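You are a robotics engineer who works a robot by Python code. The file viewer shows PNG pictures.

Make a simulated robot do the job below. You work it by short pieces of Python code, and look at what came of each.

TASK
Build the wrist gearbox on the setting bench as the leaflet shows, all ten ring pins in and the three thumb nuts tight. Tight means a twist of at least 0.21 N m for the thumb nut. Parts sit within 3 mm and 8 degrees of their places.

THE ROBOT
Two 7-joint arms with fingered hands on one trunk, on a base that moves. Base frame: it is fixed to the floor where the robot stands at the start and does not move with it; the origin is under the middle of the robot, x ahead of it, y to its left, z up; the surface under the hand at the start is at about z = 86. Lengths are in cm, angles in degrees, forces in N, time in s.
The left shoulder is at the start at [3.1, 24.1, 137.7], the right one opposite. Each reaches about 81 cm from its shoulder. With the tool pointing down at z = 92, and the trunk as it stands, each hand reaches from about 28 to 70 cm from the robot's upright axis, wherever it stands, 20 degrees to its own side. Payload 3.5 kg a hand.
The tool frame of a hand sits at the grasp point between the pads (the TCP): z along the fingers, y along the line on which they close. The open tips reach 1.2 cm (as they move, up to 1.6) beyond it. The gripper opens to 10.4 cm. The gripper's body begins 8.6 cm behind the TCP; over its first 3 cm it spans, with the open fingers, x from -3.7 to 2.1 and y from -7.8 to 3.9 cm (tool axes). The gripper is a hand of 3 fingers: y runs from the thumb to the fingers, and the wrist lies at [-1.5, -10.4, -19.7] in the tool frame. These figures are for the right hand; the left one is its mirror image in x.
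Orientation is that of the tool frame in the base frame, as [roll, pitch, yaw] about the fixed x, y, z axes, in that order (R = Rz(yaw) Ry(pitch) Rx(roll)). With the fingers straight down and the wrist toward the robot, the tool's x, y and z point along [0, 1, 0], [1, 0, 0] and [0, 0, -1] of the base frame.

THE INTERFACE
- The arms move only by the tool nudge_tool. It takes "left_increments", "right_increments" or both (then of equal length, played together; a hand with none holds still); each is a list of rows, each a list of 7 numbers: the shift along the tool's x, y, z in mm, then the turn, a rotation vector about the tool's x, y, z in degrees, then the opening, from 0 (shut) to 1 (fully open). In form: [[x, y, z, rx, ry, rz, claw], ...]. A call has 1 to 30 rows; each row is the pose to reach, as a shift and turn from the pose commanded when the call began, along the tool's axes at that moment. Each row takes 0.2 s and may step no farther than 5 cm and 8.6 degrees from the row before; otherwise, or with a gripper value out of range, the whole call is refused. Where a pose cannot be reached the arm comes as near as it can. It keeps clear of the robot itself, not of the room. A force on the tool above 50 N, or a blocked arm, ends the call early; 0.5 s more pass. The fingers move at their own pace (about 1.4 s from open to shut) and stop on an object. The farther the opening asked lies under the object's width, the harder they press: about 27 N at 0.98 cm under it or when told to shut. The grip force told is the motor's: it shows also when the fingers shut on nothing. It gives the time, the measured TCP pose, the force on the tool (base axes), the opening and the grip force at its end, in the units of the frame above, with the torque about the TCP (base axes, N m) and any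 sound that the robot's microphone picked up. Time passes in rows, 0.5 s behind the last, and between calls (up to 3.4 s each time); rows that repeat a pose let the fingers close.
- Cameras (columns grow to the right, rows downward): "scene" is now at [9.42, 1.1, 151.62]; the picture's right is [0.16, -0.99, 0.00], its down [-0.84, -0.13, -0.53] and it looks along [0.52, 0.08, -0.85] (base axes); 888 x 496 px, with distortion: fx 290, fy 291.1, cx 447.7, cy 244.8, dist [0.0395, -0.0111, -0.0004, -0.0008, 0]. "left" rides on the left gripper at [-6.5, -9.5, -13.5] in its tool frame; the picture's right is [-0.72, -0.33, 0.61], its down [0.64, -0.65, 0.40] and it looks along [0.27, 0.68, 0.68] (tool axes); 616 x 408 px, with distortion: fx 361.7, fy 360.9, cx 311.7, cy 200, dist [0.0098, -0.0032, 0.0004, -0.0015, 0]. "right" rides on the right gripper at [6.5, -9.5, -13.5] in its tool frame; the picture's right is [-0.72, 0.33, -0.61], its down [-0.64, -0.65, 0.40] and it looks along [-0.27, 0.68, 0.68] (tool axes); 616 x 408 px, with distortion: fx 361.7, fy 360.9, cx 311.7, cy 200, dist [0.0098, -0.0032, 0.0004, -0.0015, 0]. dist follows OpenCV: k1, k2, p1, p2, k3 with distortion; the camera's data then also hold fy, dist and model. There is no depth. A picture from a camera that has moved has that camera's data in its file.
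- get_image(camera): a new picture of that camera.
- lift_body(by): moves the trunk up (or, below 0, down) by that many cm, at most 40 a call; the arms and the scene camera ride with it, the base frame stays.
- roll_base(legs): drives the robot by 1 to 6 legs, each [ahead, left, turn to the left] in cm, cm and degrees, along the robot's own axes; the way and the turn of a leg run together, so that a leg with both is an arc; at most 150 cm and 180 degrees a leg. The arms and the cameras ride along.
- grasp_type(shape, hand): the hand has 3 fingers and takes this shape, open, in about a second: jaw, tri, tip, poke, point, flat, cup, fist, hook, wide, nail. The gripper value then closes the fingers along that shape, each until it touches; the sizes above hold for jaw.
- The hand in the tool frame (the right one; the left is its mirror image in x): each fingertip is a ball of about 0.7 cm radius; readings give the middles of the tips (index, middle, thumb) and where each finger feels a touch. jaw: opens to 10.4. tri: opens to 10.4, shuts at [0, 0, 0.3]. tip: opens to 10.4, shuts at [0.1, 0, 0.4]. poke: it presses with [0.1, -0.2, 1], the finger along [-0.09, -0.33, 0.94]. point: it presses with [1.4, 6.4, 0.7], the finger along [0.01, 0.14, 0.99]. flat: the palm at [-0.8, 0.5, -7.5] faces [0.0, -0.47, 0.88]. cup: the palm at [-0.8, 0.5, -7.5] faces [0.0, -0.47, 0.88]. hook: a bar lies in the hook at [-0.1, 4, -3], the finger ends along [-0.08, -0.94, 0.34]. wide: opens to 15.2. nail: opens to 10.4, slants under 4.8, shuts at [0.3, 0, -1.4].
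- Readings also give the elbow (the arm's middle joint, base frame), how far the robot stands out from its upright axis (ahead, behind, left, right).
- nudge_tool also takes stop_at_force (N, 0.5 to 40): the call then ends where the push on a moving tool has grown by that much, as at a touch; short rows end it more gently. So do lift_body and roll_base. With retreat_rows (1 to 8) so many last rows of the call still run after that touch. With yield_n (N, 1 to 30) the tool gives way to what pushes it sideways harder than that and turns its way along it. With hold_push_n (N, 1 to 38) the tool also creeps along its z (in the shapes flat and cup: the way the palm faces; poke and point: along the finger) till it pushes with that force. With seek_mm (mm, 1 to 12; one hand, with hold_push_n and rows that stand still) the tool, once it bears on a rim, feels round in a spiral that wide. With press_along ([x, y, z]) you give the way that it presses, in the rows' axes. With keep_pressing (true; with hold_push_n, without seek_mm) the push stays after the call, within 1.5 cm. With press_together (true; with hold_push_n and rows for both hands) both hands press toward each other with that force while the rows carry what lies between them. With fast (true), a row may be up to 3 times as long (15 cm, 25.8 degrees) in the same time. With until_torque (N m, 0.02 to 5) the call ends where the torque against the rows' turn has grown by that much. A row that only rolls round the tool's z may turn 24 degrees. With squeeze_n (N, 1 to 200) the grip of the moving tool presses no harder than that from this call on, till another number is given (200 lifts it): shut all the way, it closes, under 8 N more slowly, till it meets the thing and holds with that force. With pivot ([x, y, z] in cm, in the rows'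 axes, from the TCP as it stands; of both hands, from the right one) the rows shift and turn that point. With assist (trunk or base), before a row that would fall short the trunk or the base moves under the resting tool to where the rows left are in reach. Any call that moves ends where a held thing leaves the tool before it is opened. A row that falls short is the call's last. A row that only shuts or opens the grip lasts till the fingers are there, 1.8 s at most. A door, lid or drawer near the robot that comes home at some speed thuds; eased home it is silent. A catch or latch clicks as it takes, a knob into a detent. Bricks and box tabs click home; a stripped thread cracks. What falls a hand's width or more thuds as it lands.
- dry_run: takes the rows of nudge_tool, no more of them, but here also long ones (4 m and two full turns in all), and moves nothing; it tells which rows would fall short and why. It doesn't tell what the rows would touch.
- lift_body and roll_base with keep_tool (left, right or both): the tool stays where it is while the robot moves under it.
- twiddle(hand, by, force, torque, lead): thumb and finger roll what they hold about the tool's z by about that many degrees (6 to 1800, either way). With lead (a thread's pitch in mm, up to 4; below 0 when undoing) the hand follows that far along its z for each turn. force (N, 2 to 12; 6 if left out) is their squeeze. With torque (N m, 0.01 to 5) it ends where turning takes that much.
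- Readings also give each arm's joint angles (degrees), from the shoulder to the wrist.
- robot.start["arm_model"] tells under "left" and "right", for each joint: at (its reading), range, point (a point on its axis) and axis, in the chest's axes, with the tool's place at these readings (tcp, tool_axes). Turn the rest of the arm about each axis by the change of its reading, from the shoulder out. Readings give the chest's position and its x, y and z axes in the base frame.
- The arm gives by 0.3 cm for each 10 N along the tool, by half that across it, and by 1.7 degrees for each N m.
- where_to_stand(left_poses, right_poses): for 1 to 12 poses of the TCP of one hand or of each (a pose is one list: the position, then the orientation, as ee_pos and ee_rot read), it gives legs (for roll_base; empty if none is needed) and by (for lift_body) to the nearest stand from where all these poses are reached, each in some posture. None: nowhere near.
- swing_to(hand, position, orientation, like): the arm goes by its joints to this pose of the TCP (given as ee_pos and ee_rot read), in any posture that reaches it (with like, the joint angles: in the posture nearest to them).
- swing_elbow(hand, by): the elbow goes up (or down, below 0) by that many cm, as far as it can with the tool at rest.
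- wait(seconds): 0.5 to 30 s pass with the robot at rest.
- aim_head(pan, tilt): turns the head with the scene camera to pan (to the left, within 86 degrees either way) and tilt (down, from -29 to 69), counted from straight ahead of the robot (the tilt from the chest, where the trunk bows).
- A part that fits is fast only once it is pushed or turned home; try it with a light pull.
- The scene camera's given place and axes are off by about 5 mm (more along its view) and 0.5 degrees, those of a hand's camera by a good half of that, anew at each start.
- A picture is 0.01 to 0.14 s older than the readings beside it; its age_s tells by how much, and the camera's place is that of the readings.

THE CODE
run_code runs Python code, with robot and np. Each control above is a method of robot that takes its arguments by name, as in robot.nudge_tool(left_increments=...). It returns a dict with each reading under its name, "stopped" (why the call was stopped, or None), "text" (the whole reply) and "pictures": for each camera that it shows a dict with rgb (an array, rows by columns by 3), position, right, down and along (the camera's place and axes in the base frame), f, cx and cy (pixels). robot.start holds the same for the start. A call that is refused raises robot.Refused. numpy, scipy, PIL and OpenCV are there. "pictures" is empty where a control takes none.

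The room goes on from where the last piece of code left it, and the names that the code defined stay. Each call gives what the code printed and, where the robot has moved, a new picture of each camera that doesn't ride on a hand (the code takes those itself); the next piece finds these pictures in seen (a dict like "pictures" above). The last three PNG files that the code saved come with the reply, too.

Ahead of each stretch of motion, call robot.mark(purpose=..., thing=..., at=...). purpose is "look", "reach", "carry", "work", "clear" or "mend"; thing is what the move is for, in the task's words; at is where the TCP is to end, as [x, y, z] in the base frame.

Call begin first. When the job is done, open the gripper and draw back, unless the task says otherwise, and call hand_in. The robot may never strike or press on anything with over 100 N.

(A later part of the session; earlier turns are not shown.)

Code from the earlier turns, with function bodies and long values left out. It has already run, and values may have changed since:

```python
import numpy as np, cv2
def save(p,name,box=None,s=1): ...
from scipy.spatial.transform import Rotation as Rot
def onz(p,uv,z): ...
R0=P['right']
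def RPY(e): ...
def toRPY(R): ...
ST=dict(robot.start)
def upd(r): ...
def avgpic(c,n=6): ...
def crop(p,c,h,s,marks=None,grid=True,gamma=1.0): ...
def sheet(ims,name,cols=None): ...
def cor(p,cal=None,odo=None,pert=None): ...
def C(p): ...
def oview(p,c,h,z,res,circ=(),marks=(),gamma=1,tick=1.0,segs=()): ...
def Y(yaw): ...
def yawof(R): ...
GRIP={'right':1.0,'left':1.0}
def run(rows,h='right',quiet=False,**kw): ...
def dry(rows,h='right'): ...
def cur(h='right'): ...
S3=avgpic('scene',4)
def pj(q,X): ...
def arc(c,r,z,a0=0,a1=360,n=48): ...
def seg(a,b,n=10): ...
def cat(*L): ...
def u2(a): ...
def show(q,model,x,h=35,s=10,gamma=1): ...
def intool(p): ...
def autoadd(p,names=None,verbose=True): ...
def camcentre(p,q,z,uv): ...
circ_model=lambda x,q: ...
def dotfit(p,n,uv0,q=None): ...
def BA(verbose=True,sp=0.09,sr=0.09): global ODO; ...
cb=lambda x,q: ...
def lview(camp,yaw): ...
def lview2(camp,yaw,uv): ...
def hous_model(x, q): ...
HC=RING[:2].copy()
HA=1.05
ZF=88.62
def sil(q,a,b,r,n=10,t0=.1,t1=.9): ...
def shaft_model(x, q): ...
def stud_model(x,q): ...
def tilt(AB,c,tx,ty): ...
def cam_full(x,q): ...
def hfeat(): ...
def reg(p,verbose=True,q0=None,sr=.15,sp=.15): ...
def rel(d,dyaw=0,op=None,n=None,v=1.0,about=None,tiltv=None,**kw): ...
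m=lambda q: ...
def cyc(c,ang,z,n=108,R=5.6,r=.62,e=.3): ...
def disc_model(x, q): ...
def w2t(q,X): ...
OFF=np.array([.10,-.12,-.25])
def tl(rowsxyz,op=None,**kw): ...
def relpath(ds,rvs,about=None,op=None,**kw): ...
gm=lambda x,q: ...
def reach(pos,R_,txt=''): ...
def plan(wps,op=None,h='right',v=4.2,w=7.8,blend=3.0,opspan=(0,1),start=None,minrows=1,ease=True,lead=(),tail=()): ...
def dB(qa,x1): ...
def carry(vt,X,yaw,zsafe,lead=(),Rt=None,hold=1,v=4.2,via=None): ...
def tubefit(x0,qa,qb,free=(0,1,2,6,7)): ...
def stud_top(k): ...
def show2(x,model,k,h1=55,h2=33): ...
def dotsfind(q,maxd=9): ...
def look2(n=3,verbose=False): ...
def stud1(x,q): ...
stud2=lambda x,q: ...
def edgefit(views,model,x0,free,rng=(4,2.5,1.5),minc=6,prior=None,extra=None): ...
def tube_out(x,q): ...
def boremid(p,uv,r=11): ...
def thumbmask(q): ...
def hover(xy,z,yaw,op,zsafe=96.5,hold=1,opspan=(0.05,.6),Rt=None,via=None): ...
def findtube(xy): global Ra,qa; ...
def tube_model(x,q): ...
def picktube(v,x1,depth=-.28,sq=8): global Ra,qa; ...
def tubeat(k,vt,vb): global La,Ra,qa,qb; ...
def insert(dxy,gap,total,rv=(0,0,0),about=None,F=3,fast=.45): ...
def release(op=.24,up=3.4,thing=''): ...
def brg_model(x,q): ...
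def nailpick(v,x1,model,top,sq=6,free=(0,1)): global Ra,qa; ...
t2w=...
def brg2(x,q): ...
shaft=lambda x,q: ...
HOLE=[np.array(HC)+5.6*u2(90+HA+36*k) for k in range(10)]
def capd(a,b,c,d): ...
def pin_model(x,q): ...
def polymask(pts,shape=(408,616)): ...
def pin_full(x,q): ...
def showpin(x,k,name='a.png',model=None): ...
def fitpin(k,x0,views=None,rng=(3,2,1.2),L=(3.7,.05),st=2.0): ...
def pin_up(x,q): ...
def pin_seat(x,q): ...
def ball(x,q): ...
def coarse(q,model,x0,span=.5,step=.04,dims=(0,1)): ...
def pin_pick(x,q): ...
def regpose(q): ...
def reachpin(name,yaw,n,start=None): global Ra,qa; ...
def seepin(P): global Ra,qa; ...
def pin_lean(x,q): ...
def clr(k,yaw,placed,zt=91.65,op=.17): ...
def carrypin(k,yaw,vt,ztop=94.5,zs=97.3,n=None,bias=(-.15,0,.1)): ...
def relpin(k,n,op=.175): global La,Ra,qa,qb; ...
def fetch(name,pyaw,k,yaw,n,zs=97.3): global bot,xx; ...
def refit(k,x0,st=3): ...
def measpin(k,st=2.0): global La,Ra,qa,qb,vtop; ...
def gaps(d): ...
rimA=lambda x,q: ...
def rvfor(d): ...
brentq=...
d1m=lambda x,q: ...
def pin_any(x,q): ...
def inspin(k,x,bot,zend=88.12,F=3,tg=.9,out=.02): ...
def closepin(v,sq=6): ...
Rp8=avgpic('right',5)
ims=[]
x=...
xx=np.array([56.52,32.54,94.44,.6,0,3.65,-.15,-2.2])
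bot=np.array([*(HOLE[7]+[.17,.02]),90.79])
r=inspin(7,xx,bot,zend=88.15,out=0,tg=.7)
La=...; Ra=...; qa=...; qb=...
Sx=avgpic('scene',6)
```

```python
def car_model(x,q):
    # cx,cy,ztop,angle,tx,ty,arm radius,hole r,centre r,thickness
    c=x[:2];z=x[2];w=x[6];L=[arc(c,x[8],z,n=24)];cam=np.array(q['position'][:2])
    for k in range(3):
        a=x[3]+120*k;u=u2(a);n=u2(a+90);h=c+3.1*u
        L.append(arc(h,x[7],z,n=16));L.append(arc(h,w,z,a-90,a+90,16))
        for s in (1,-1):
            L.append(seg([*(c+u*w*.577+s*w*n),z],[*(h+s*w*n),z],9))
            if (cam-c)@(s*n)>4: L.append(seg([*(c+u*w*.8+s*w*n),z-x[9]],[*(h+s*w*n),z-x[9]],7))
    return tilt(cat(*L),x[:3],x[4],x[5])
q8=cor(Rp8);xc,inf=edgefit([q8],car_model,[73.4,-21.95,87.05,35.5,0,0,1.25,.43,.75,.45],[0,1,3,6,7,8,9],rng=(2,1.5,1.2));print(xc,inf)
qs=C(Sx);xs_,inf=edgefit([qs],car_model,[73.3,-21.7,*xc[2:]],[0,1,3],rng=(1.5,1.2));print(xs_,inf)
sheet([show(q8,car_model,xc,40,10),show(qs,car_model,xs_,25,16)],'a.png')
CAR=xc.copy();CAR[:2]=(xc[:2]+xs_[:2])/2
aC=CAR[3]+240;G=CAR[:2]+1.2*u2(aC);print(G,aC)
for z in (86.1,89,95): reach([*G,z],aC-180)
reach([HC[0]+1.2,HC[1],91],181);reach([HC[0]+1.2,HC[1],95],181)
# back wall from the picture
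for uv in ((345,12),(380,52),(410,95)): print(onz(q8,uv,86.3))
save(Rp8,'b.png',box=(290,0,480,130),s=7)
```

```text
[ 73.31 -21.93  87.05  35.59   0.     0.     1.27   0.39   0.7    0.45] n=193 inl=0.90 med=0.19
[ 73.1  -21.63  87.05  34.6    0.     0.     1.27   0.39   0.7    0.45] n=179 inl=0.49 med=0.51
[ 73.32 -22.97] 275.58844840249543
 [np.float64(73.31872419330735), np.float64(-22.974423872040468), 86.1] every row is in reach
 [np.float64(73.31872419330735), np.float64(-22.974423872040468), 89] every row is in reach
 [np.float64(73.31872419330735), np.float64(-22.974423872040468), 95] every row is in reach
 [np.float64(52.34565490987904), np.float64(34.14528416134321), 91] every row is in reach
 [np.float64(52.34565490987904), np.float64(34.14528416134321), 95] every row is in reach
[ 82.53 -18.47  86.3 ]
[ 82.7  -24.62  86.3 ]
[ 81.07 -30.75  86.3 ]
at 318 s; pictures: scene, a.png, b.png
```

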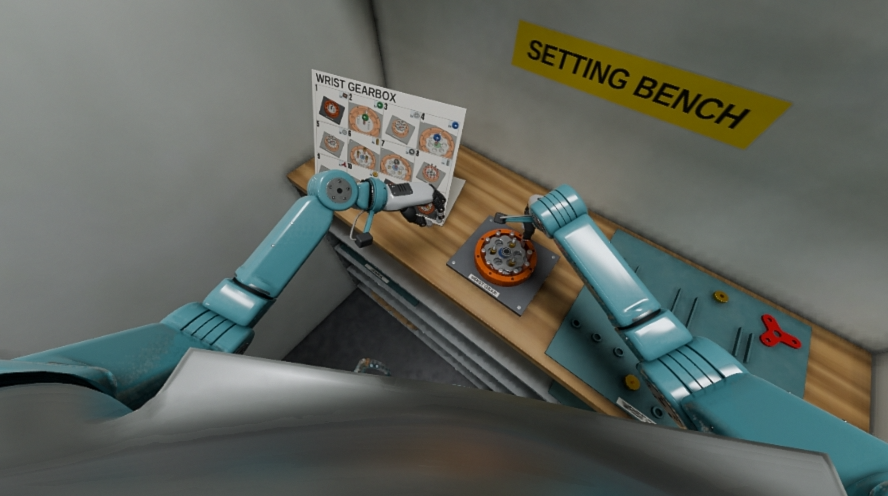

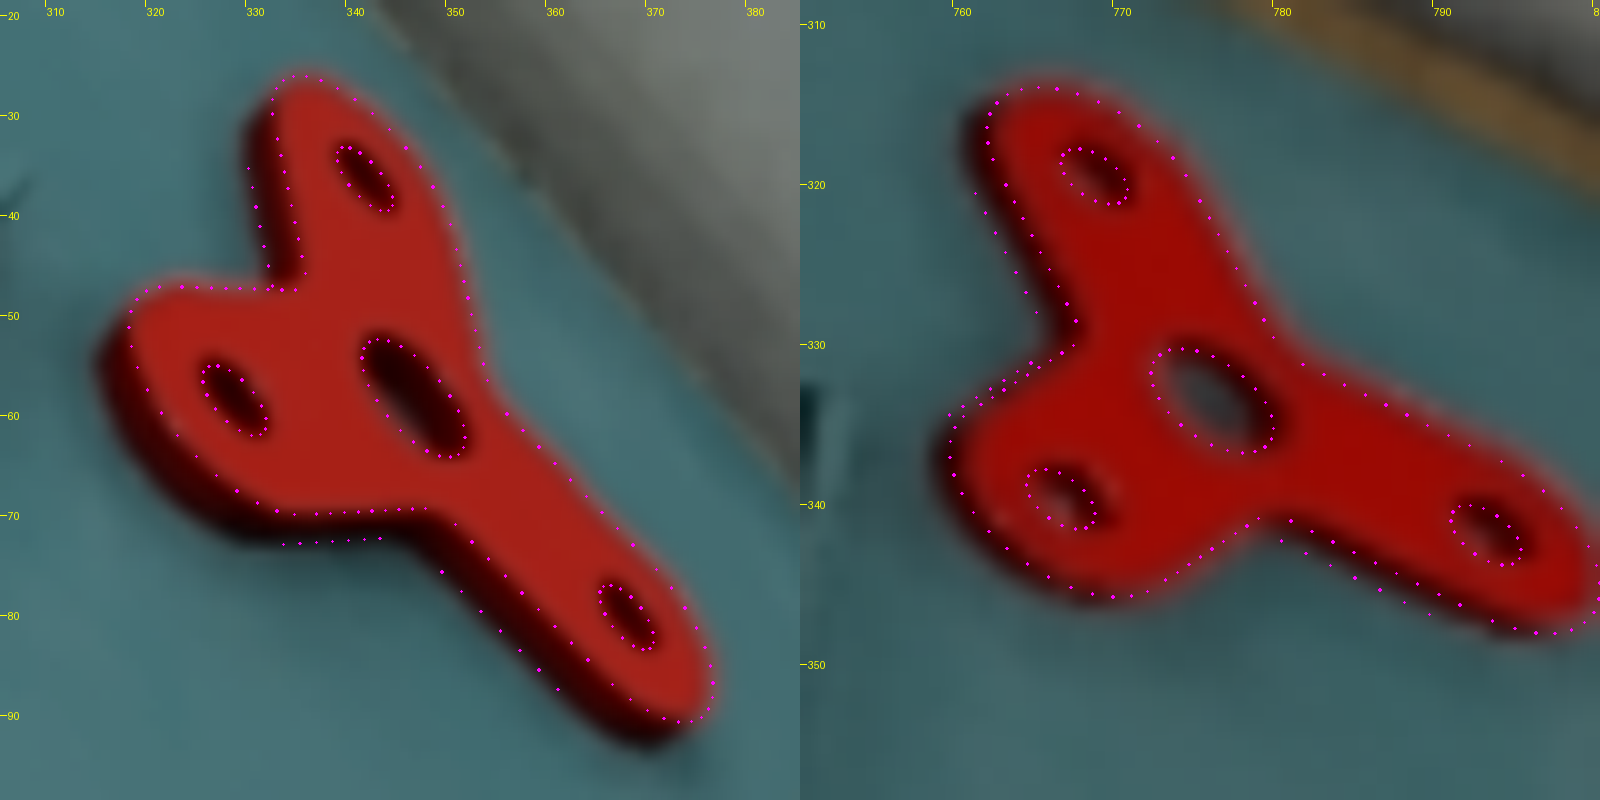

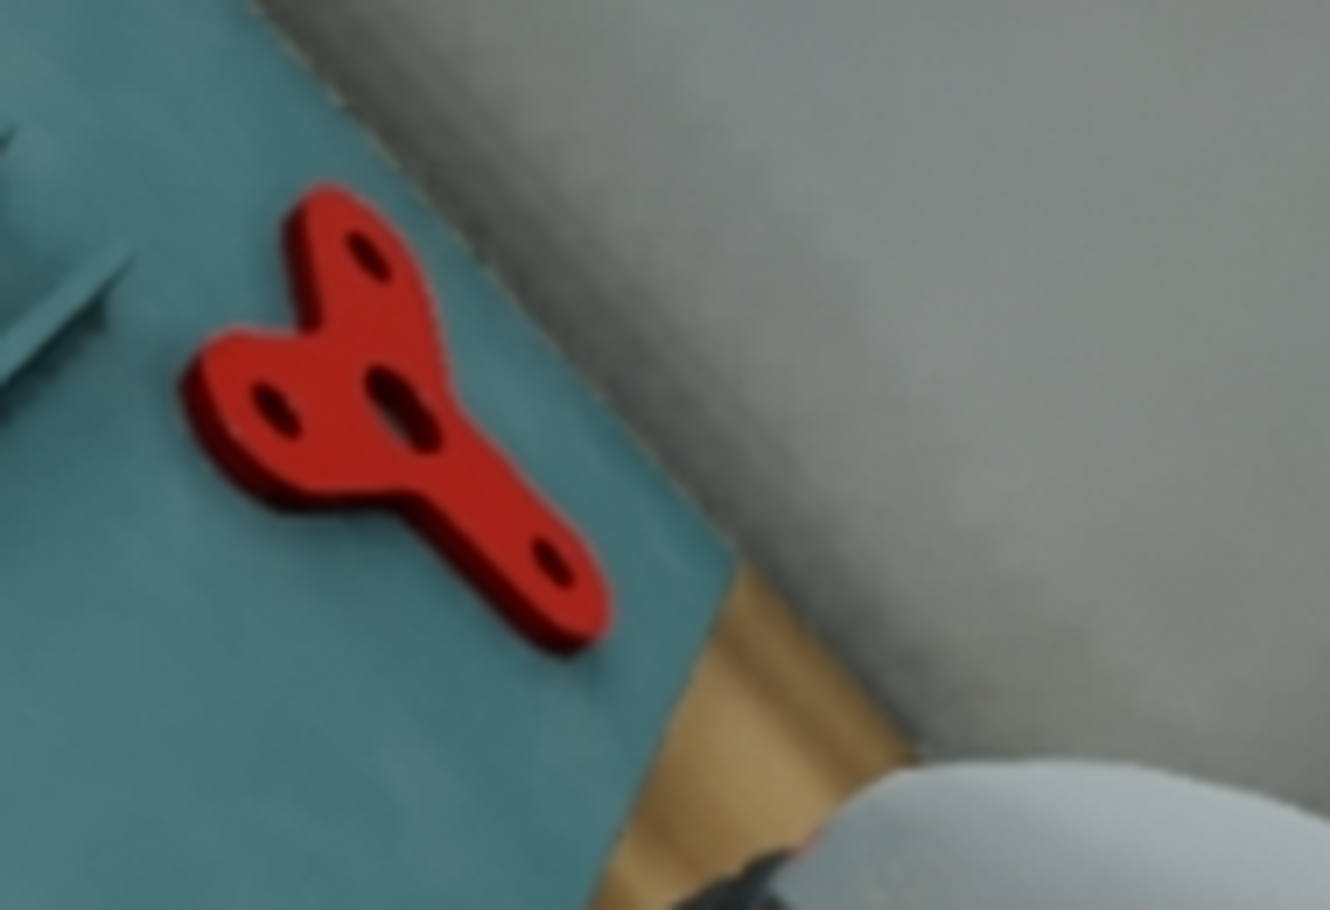

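```python
print(onz(q8,(421.9,106.4),86.0),onz(q8,(396,80),86.5),onz(q8,(338,14),86.5))
Rt=Y(aC-180);xy=G-(Rt@np.array([.17,-.08,0]))[:2]
robot.mark(purpose="reach",thing="carrier",at=[float(xy[0]),float(xy[1]),86.2])
r=upd(robot.grasp_type(shape='nail',hand='right'));GRIP['right']=1.0
p,R=cur()
rows=plan([((p[0]+2,p[1]-6,96),RPY([0,0,-2])@R),((xy[0]-1.2,xy[1]+4,91.8),Rt),((*xy,88.6),Rt)],op=.35,opspan=(0,.55),tail=(2.2,1.1,.4),blend=2.5);rows+=[rows[-1]]
t=dry(rows)
if 'would fall' not in t:
    r=run(rows,)
    Ra=avgpic('right',3);qa=cor(Ra);show(qa,car_model,CAR,100,5,gamma=.8).save('a.png');save(Ra,'b.png',s=2)
```

```text
[ 82.3  -33.17  86.  ] [ 80.34 -28.08  86.5 ] [ 80.14 -18.14  86.5 ]
18 rows; every row is in reach
right fingertips at the last pose, as now bent (base frame): [[79.3, -22.5, 88.8], [73.3, -24.1, 93.5], [67.8, -23.8, 88.8]]
t 322.2 pos [73.46, -23.21, 89.14] rot [180.0, 0.3, 95.6] F [0.1, -0.5, -0.5] T [-0.02, -0.03, 0.02] w 3.73 grip 0.1 
  tips [[0.2, 2.43, -1.38], [-0.95, -0.45, -4.77], [0.14, -2.54, -1.49]] q [13.5, 55.8, -13.2, 41.5, 78.2, -30.1, -19.5]  
  | right joints allow a turn about the tool's z of: [0.0, 0.0]
at 322 s; pictures: scene, a.png, b.png
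```

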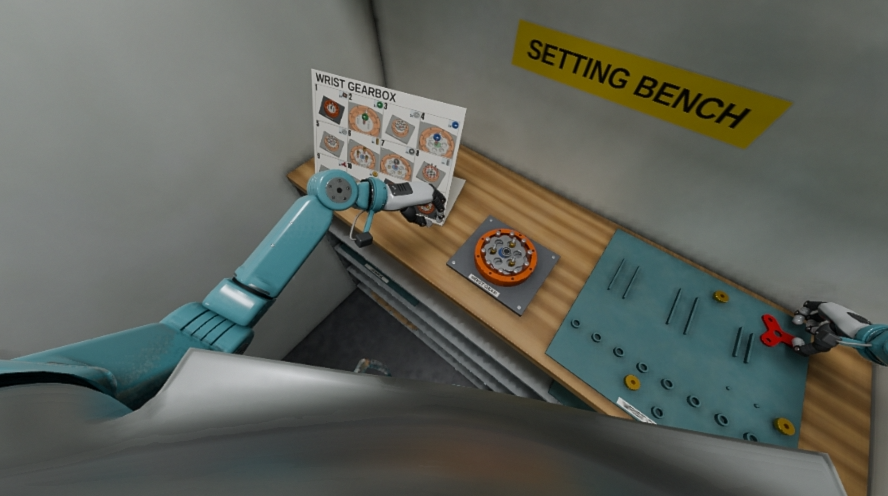

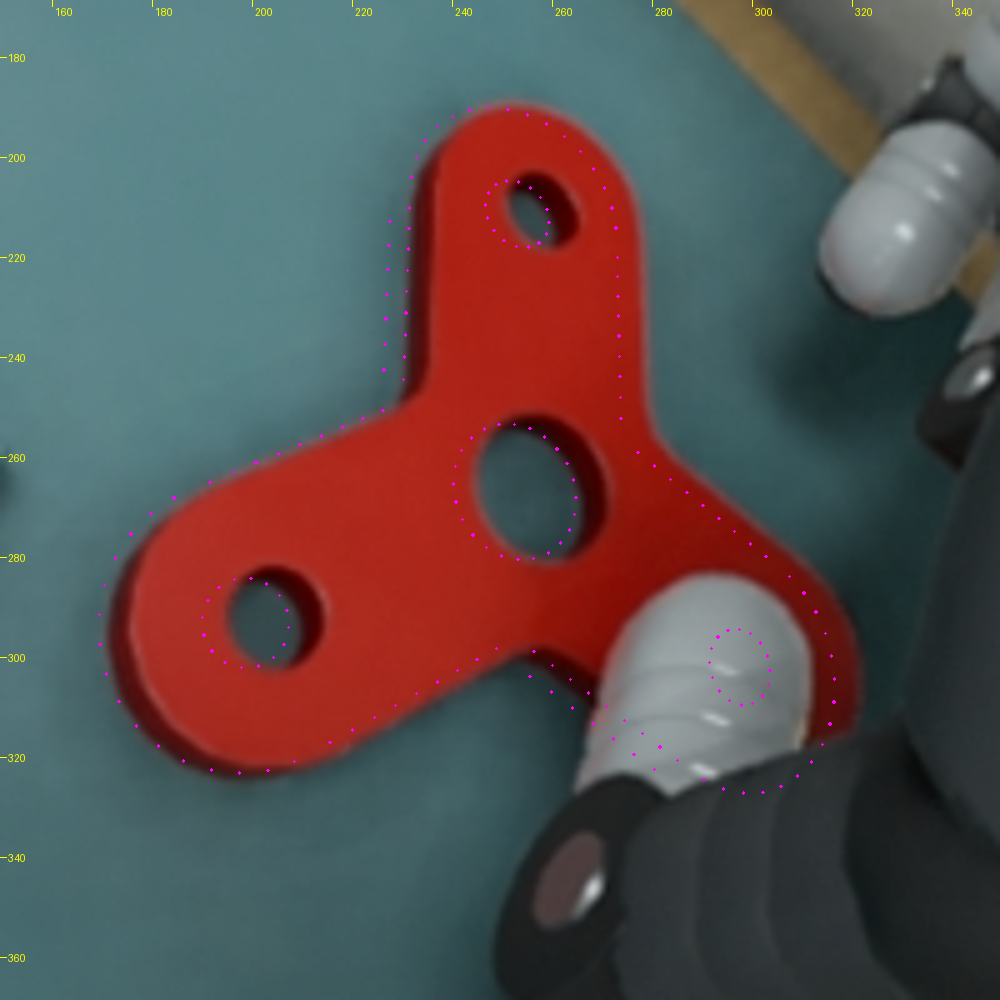

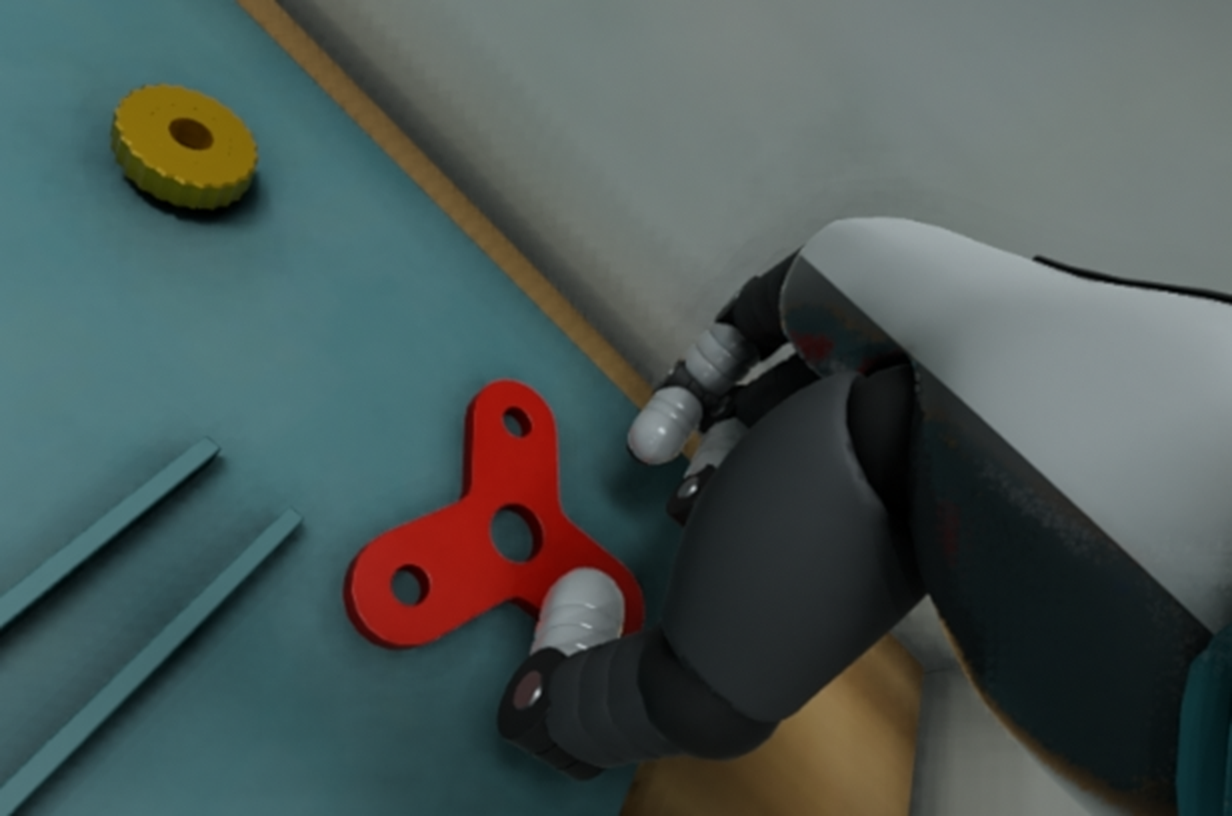

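```python
Rcar=Ra;qcar=dict(qa)
qa['mask']=polymask([(262,330),(267,303),(274,288),(285,281),(298,280),(310,290),(314,315),(330,312),(330,380),(250,380)])
x0=CAR.copy();x0[:2]=onz(qa,(257.5,266),87.05)[:2];x0[7]=.42;x0[8]=.73
x1,inf=edgefit([qa],car_model,x0,[0,1,2,3,6,7,8,9],rng=(3,2,1.2));print(x1,inf)
def gpt(x): return np.array([*(x[:2]+1.2*u2(x[3]+240)),x[2]])
v=w2t(qa,gpt(x1))+OFF;p,R=cur();print('grip point in tool',v,'yaw',yawof(R),'want',x1[3]+60,p,toRPY(R))
show(qa,car_model,x1,90,5,gamma=.8).save('a.png')
dry([[0,0,10,0,0,0,.35],[0,0,20,0,0,0,.35],[0,0,33,0,0,0,.35]])
print(ST['chest position'],ST['chest axes'],ST['right_elbow'])
```

```text
[ 73.39 -21.97  87.08  35.41   0.     0.     1.3    0.43   0.77   0.46] n=149 inl=0.85 med=0.19
grip point in tool [ 0.09 -0.16  1.78] yaw 95.5890125529493 want 95.4117370788776 [ 73.54 -23.14  89.11] [179.93   0.26  95.59]
3 rows; every row is in reach
right fingertips at the last pose, as now bent (base frame): [[76.0, -22.7, 87.1], [73.3, -24.1, 90.4], [71.0, -23.3, 87.2]]
[6.65, 16.8, 137.64] [[0.86, 0.5093, -0.0313], [-0.5096, 0.8604, 0.0], [0.0269, 0.016, 0.9995]] [38.85, -20.81, 121.29]
at 322 s; pictures: scene, a.png
```

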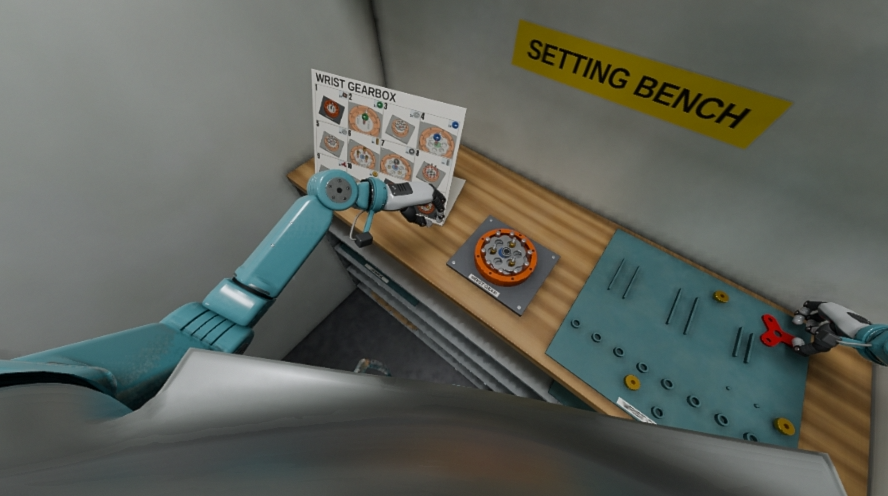

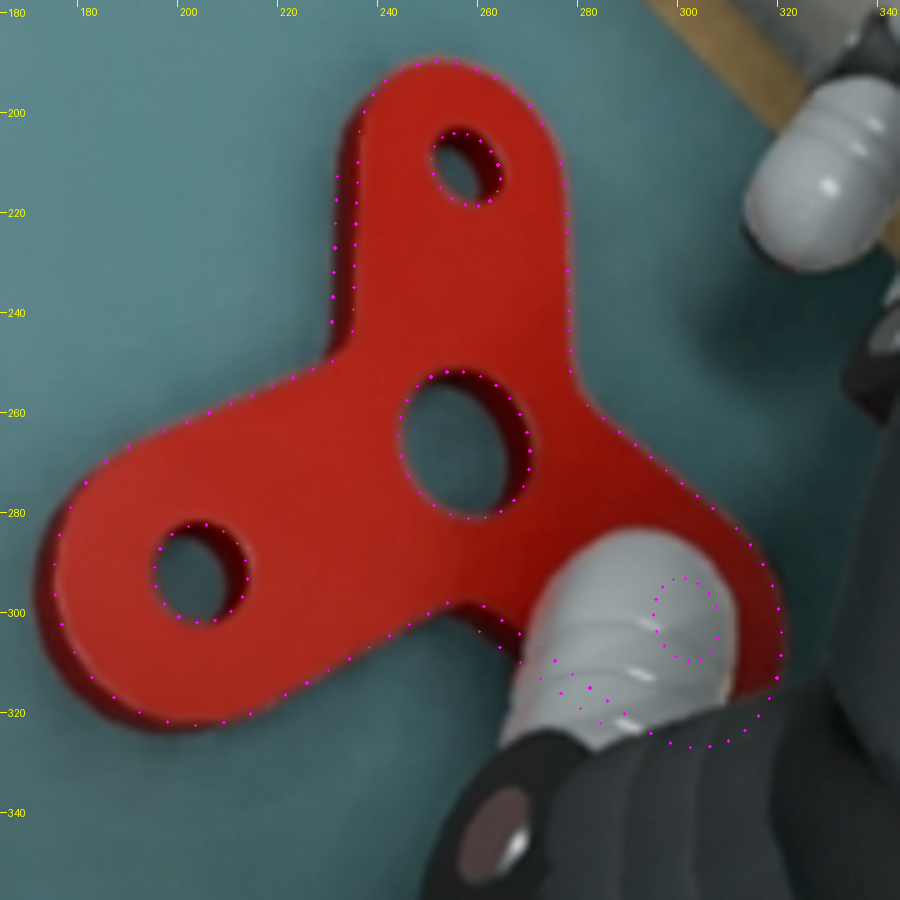

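```python
dx,dy=v[0]-.35,v[1]-.03;dz=v[2]+1.1
zs=[dz*.2,dz*.45,dz*.68,dz-.65,dz-.4,dz-.18,dz+.05,dz+.3,dz+.55];fs=[.6]+[1]*8
rows=[[float(a) for a in (dx*f*10,dy*f*10,z*10,0,0,0,.35)] for z,f in zip(zs,fs)]
t=dry(rows)
if 'would fall' not in t:
    r=run(rows,stop_at_force=3)
    Ra=avgpic('right',3);qa=cor(Ra)
    NM=polymask([(262,330),(267,303),(274,288),(285,281),(298,280),(310,290),(314,315),(330,312),(330,280),(336,240),(312,234),(310,215),(320,192),(420,100),(616,100),(616,408),(250,408)])
    qa['mask']=NM
    x2,inf=edgefit([qa],car_model,x1,[0,1,2,3],rng=(7,4,2,1.2));print(x2,inf,w2t(qa,gpt(x2))+OFF)
    show(qa,car_model,x2,100,5,gamma=.7).save('a.png')
```

```text
9 rows; every row is in reach
right fingertips at the last pose, as now bent (base frame): [[75.9, -23.0, 87.0], [73.1, -24.4, 90.3], [70.8, -23.6, 87.1]]
t 324.8 pos [73.47, -23.54, 86.2] rot [179.8, 0.4, 95.7] F [-0.8, 0.4, 2.8] T [0.03, -0.02, 0.02] w 3.53 grip 0.1 
  tips [[0.2, 2.43, -1.38], [-0.95, -0.45, -4.77], [0.14, -2.54, -1.49]] q [23.0, 49.1, -10.3, 24.5, 84.1, -29.7, -39.7] STOP stopped in row 9 (right hand): the force on the tool changed by as much as was asked; the commanded pose now lies on the row's line, as far along as the tool got
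  | right_touch: [[0.56, 2.15, -0.69], -, -]
  | right joints allow a turn about the tool's z of: [0.0, 0.0]
  | stopped in row 9 (right hand): the force on the tool changed by as much as was asked; the commanded pose now lies on the row's line, as far along as the tool got
[ 73.36 -21.95  86.98  35.41   0.     0.     1.3    0.43   0.77   0.46] n=144 inl=0.80 med=0.19 [ 0.35 -0.03 -1.12]
at 325 s; pictures: scene, a.png
```

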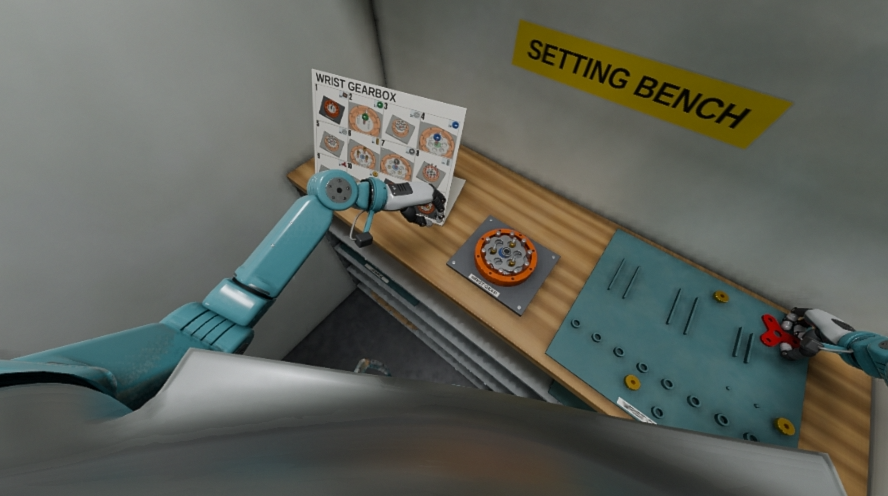

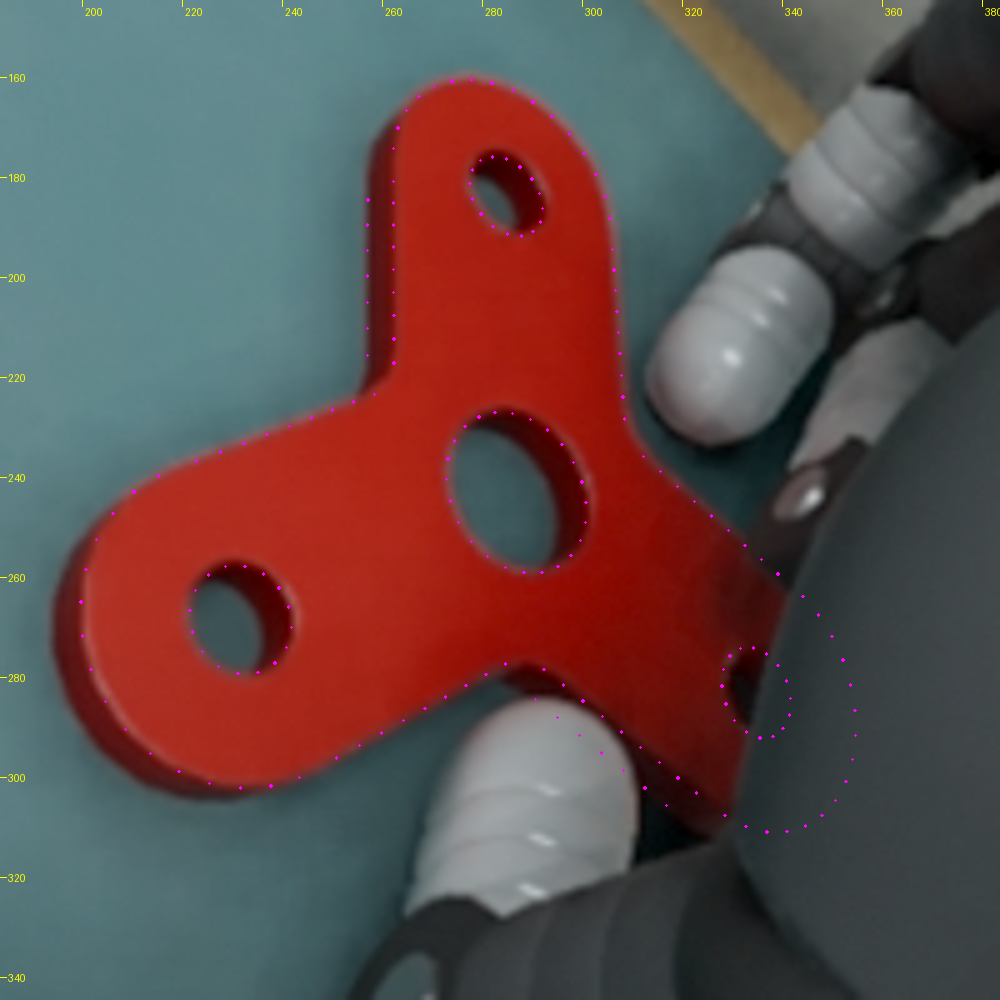

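```python
r=run([[0,0,0,0,0,0,0.0]],squeeze_n=7,hold_push_n=3)
Ra=avgpic('right',3);qa=cor(Ra)
NM=polymask([(268,312),(274,285),(282,272),(292,267),(304,269),(314,280),(316,297),(330,296),(330,280),(330,246),(310,246),(303,228),(308,212),(320,198),(420,100),(616,100),(616,408),(250,408)])
qa['mask']=NM
x3,inf=edgefit([qa],car_model,x2,[0,1,2,3,4,5],rng=(5,3,2,1.2));print(x3,inf,w2t(qa,gpt(x3))+OFF)
show(qa,car_model,x3,100,5,gamma=.7).save('a.png')
```

```text
t 325.5 pos [73.46, -23.58, 86.19] rot [179.9, 0.4, 95.7] F [0.7, -0.6, 1.8] T [0.04, -0.05, -0.01] w 2.57 grip 0.6 
  tips [[0.22, 1.81, -1.37], [-0.95, -0.45, -4.77], [0.27, -2.14, -1.53]] q [23.0, 49.2, -10.4, 24.5, 84.0, -29.7, -39.6]  
  | right_touch: [[0.49, 1.36, -0.79], -, [0.41, -1.81, -0.83]]
  | right joints allow a turn about the tool's z of: [0.0, 0.0]
[ 73.34 -21.92  87.02  35.42   0.08   0.44   1.3    0.43   0.77   0.46] n=127 inl=0.84 med=0.18 [ 0.42 -0.04 -1.17]
at 325 s; pictures: scene, a.png
```

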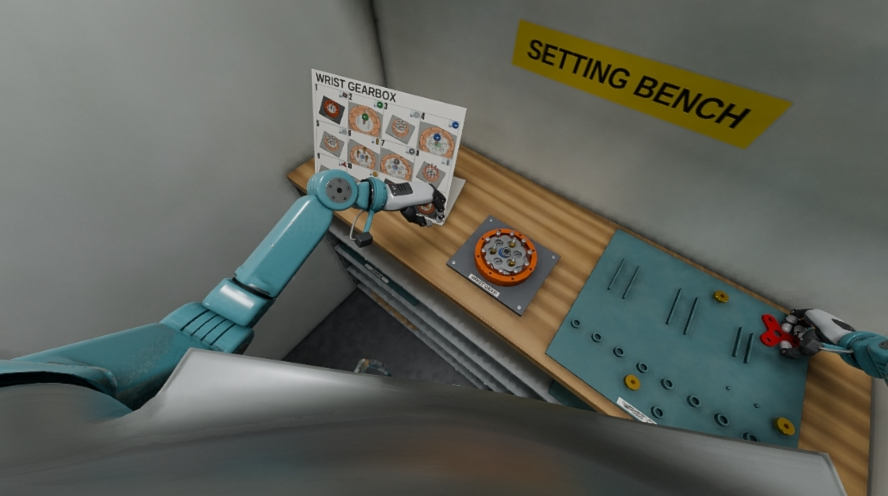

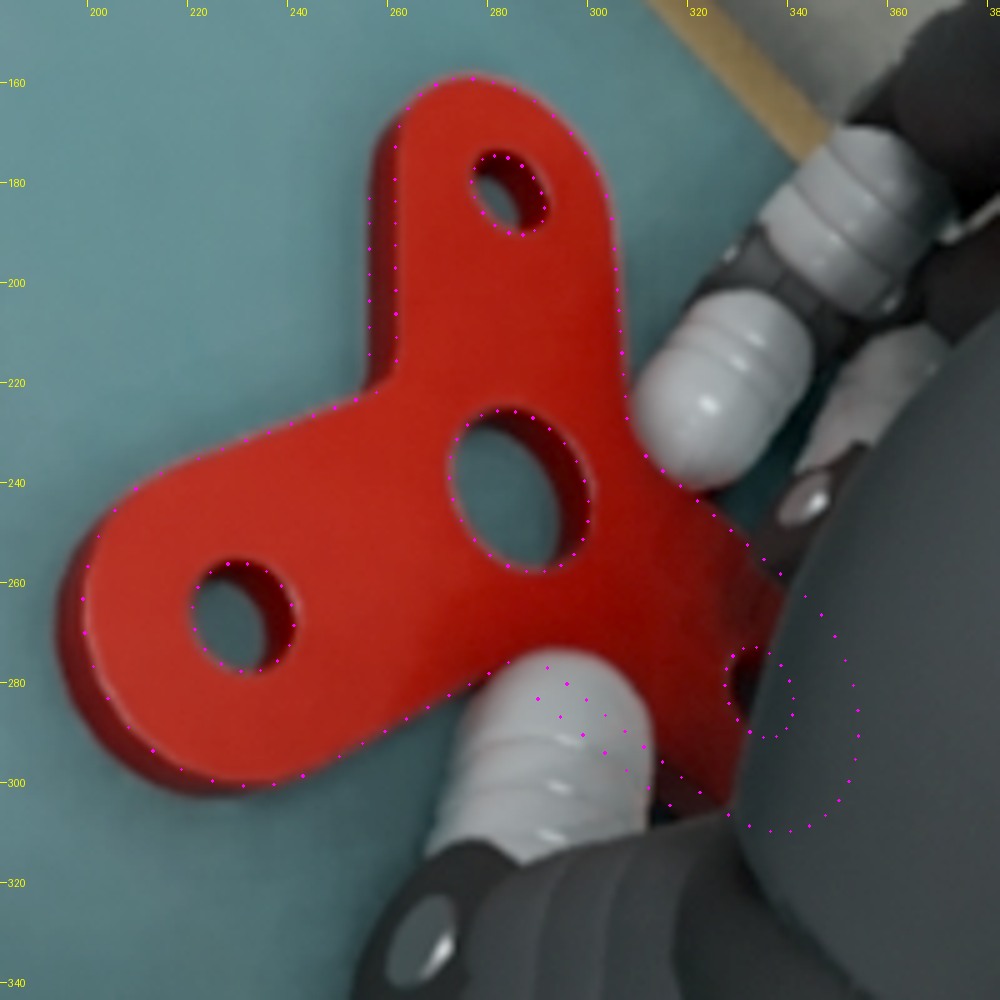

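```python
r=run([[0,0,0,0,0,0,0.0]]*3,squeeze_n=7,hold_push_n=3)
Ra=avgpic('right',3);qa=cor(Ra)
NM=polymask([(268,312),(274,283),(282,268),(292,263),(304,265),(314,276),(316,295),(330,294),(330,280),(330,250),(308,250),(301,230),(308,212),(320,198),(420,100),(616,100),(616,408),(250,408)])
qa['mask']=NM
x3,inf=edgefit([qa],car_model,x3,[0,1,2,3,4,5],rng=(5,3,2,1.2));print(x3,inf,w2t(qa,gpt(x3))+OFF)
show(qa,car_model,x3,100,5,gamma=.7).save('a.png')
```

```text
t 326.6 pos [73.47, -23.52, 86.17] rot [179.9, 0.3, 95.6] F [-1.5, 0.8, 4.8] T [-0.01, 0.04, 0.02] w 2.09 grip 7.3 
  tips [[0.36, 1.68, -1.36], [-0.91, -0.38, -5.48], [0.24, -2.03, -1.45]] q [23.3, 49.1, -10.3, 24.0, 84.1, -29.8, -40.1]  
  | right_mean force: [-0.8, -0.1, 3.29]
  | right_touch: [[0.23, 1.28, -0.89], -, [0.09, -1.38, -0.92]]
  | right joints allow a turn about the tool's z of: [0.0, 0.0]
[ 73.43 -21.97  87.17  33.76   0.3    0.73   1.3    0.43   0.77   0.46] n=128 inl=0.84 med=0.20 [ 0.52 -0.06 -1.2 ]
at 327 s; pictures: scene, a.png
```

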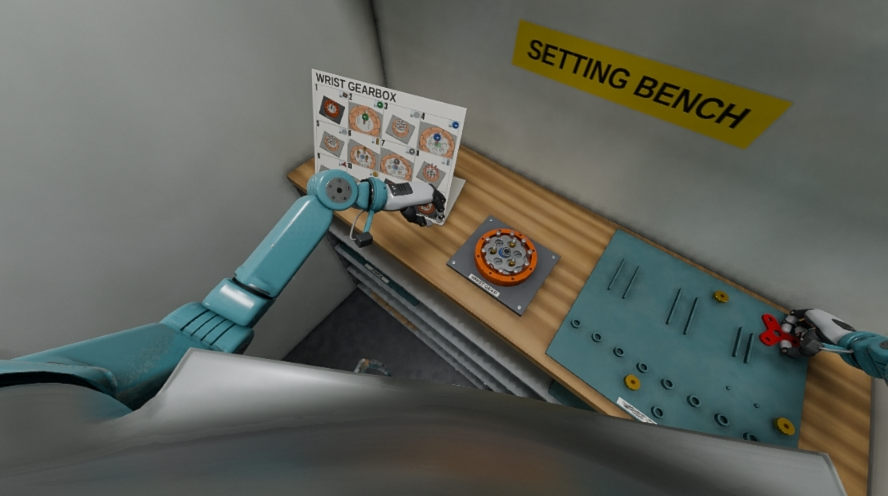

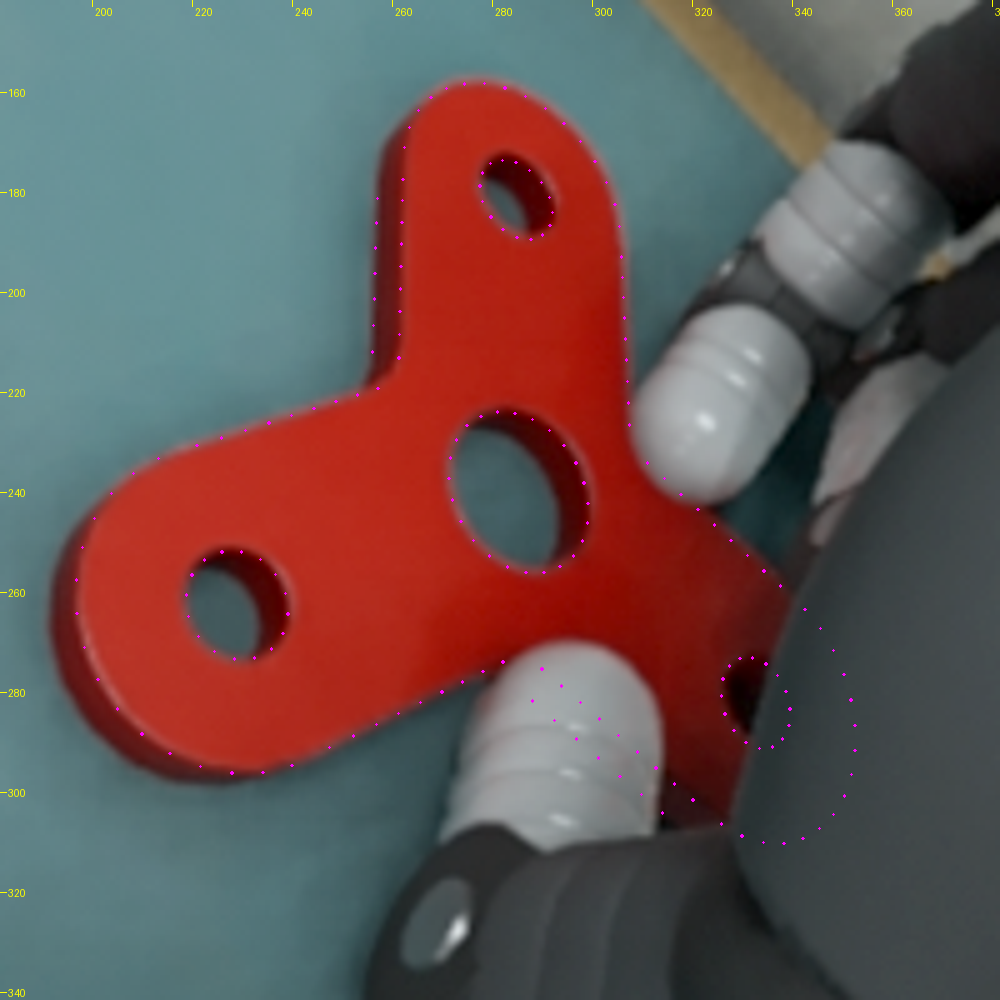

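```python
robot.mark(purpose="carry",thing="carrier",at=[float(HC[0]+1.2),float(HC[1]),90.8])
vc0=w2t(qa,x3[:3])
r=relpath([[0,0,.3],[0,0,.9],[0,0,1.7],[-.1,.1,2.4]],[(0,0,0)]*4)
Ra=avgpic('right',3);qa=cor(Ra);qa['mask']=NM
x0=x3.copy();x0[:3]=t2w(qa,vc0)
x4,inf=edgefit([qa],car_model,x0,[0,1,2,3,4,5],rng=(6,4,2,1.2));print(x4,inf,w2t(qa,gpt(x4))+OFF)
show(qa,car_model,x4,100,5,gamma=.7).save('a.png')
```

```text
t 328.0 pos [73.19, -23.47, 88.28] rot [180.0, 0.4, 95.6] F [0.6, 0.6, 0.7] T [-0.04, 0.0, 0.02] w 1.99 grip 7.1 
  tips [[0.31, 1.72, -1.27], [-0.95, -0.17, -5.94], [0.2, -2.02, -1.34]] q [13.7, 54.7, -12.3, 39.9, 78.8, -29.7, -22.1]  
  | right_touch: [[0.22, 1.18, -0.93], -, [0.17, -1.31, -0.85]]
  | right joints allow a turn about the tool's z of: [0.0, 0.0]
[ 73.16 -21.85  89.32  34.29  -0.8   -0.04   1.3    0.43   0.77   0.46] n=129 inl=0.67 med=0.37 [ 0.52 -0.06 -1.18]
at 328 s; pictures: scene, a.png
```

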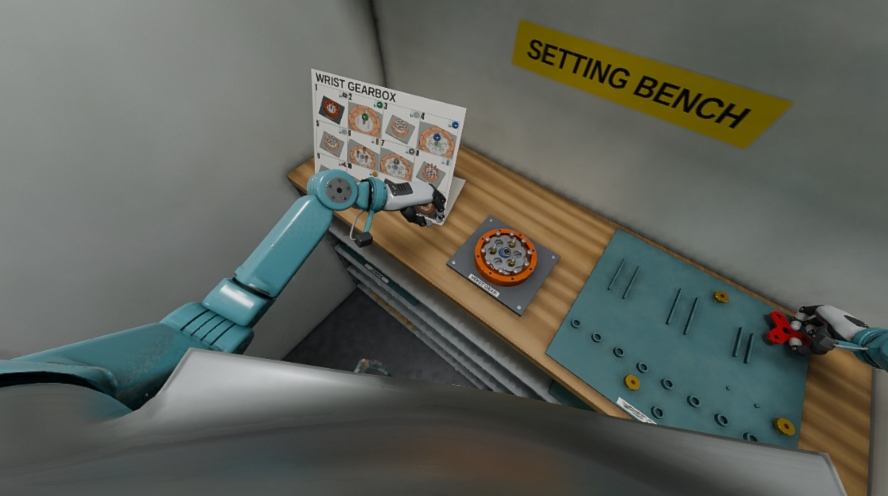

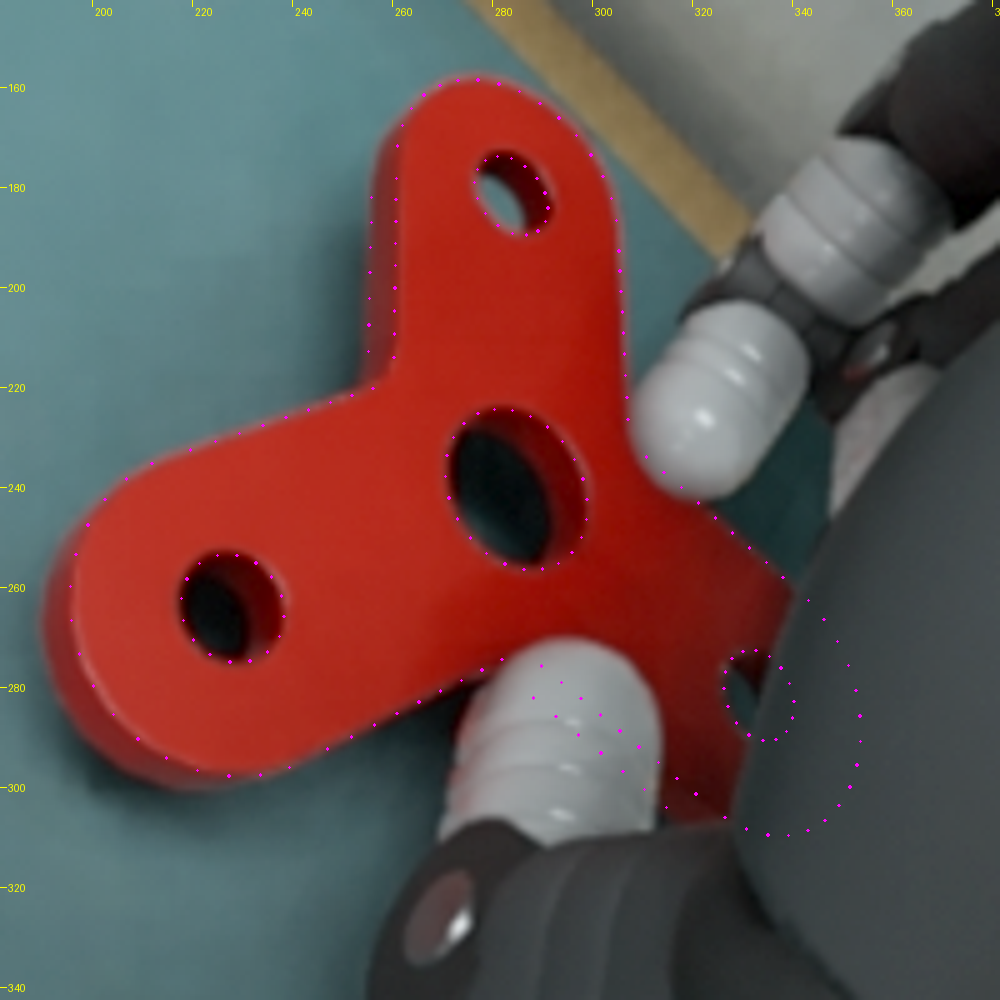

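```python
vc=w2t(qa,x4[:3]);p,R=cur()
Rcar0=Rot.from_rotvec(np.radians([x4[4],x4[5],0])).as_matrix()@RPY([0,0,x4[3]+240])
qR=regpose(qa)[1];Rct=qR.T@Rcar0   # carrier axes in the tool (gripped arm = x)
Rt=RPY([0,0,HA])@Rct.T;print(toRPY(Rt))
Rt=Y(yawof(Rt));tg_=np.array([*HC,94.35])-Rt@vc+[-.08,0,.1];d=tg_[:2]-p[:2];d/=np.linalg.norm(d)
wp=[((*(p[:2]+[-2.5,3]),92.5),RPY([0,0,2])@R),((*(tg_[:2]-d*12),95.6),RPY([0,0,-14])@Rt),((*tg_[:2],tg_[2]+1.5),Rt),(tg_,Rt)]
rows=plan(wp,lead=(1.2,2.4),tail=(2.2,1.1,.4),blend=2.5,v=4.0,w=7);rows+=[rows[-1]]
t=dry(rows)
if 'would fall short' not in t:
    r=run(rows)
    Ra,qa,La,qb=look2(4);qa['mask']=NM
    def carpred(q):
        Rw=regpose(q)[1]@Rct;n=Rw[:,2]*np.sign(Rw[2,2])
        return np.array([*t2w(q,vc),np.degrees(np.arctan2(Rw[1,0],Rw[0,0])),-np.degrees(n[1]),np.degrees(n[0]),*x4[6:]])
    x0=carpred(qa);print(x0,x0[:2]-HC)
    st_=np.vstack([stud_top(k) for k in range(3)])
    sheet([crop(Ra,pj(qa,x0[:3])[0],110,4,np.vstack([pj(qa,car_model(x0,qa)[0]),pj(qa,st_)]),gamma=.7),crop(La,pj(qb,x0[:3]-[0,0,1])[0],73,6,np.vstack([pj(qb,car_model(x0,qb)[0]),pj(qb,st_)]),gamma=.7)],'a.png')
```

```text
[ 179.91   -0.46 -177.56]
21 rows; every row is in reach
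right fingertips at the last pose, as now bent (base frame): [[52.3, 35.9, 94.8], [53.6, 33.9, 99.4], [52.5, 32.2, 94.9]]
t 332.4 pos [52.6, 34.19, 93.47] rot [179.7, 0.0, -177.6] F [0.2, 0.5, -0.8] T [0.02, 0.02, 0.02] w 1.98 grip 7.1 
  tips [[0.31, 1.72, -1.27], [-0.95, -0.17, -5.94], [0.2, -2.02, -1.34]] q [38.8, 21.2, -48.2, 74.9, 59.0, -56.4, -32.6]  
  | right_touch: [[0.19, 1.11, -0.89], -, [0.2, -1.37, -0.96]]
  | right joints allow a turn about the tool's z of: [110.0, -50.0]
[51.15 34.22 94.37  1.09  0.24 -0.47  1.3   0.43  0.77  0.46] [0.   0.08]
at 332 s; pictures: scene, a.png
```

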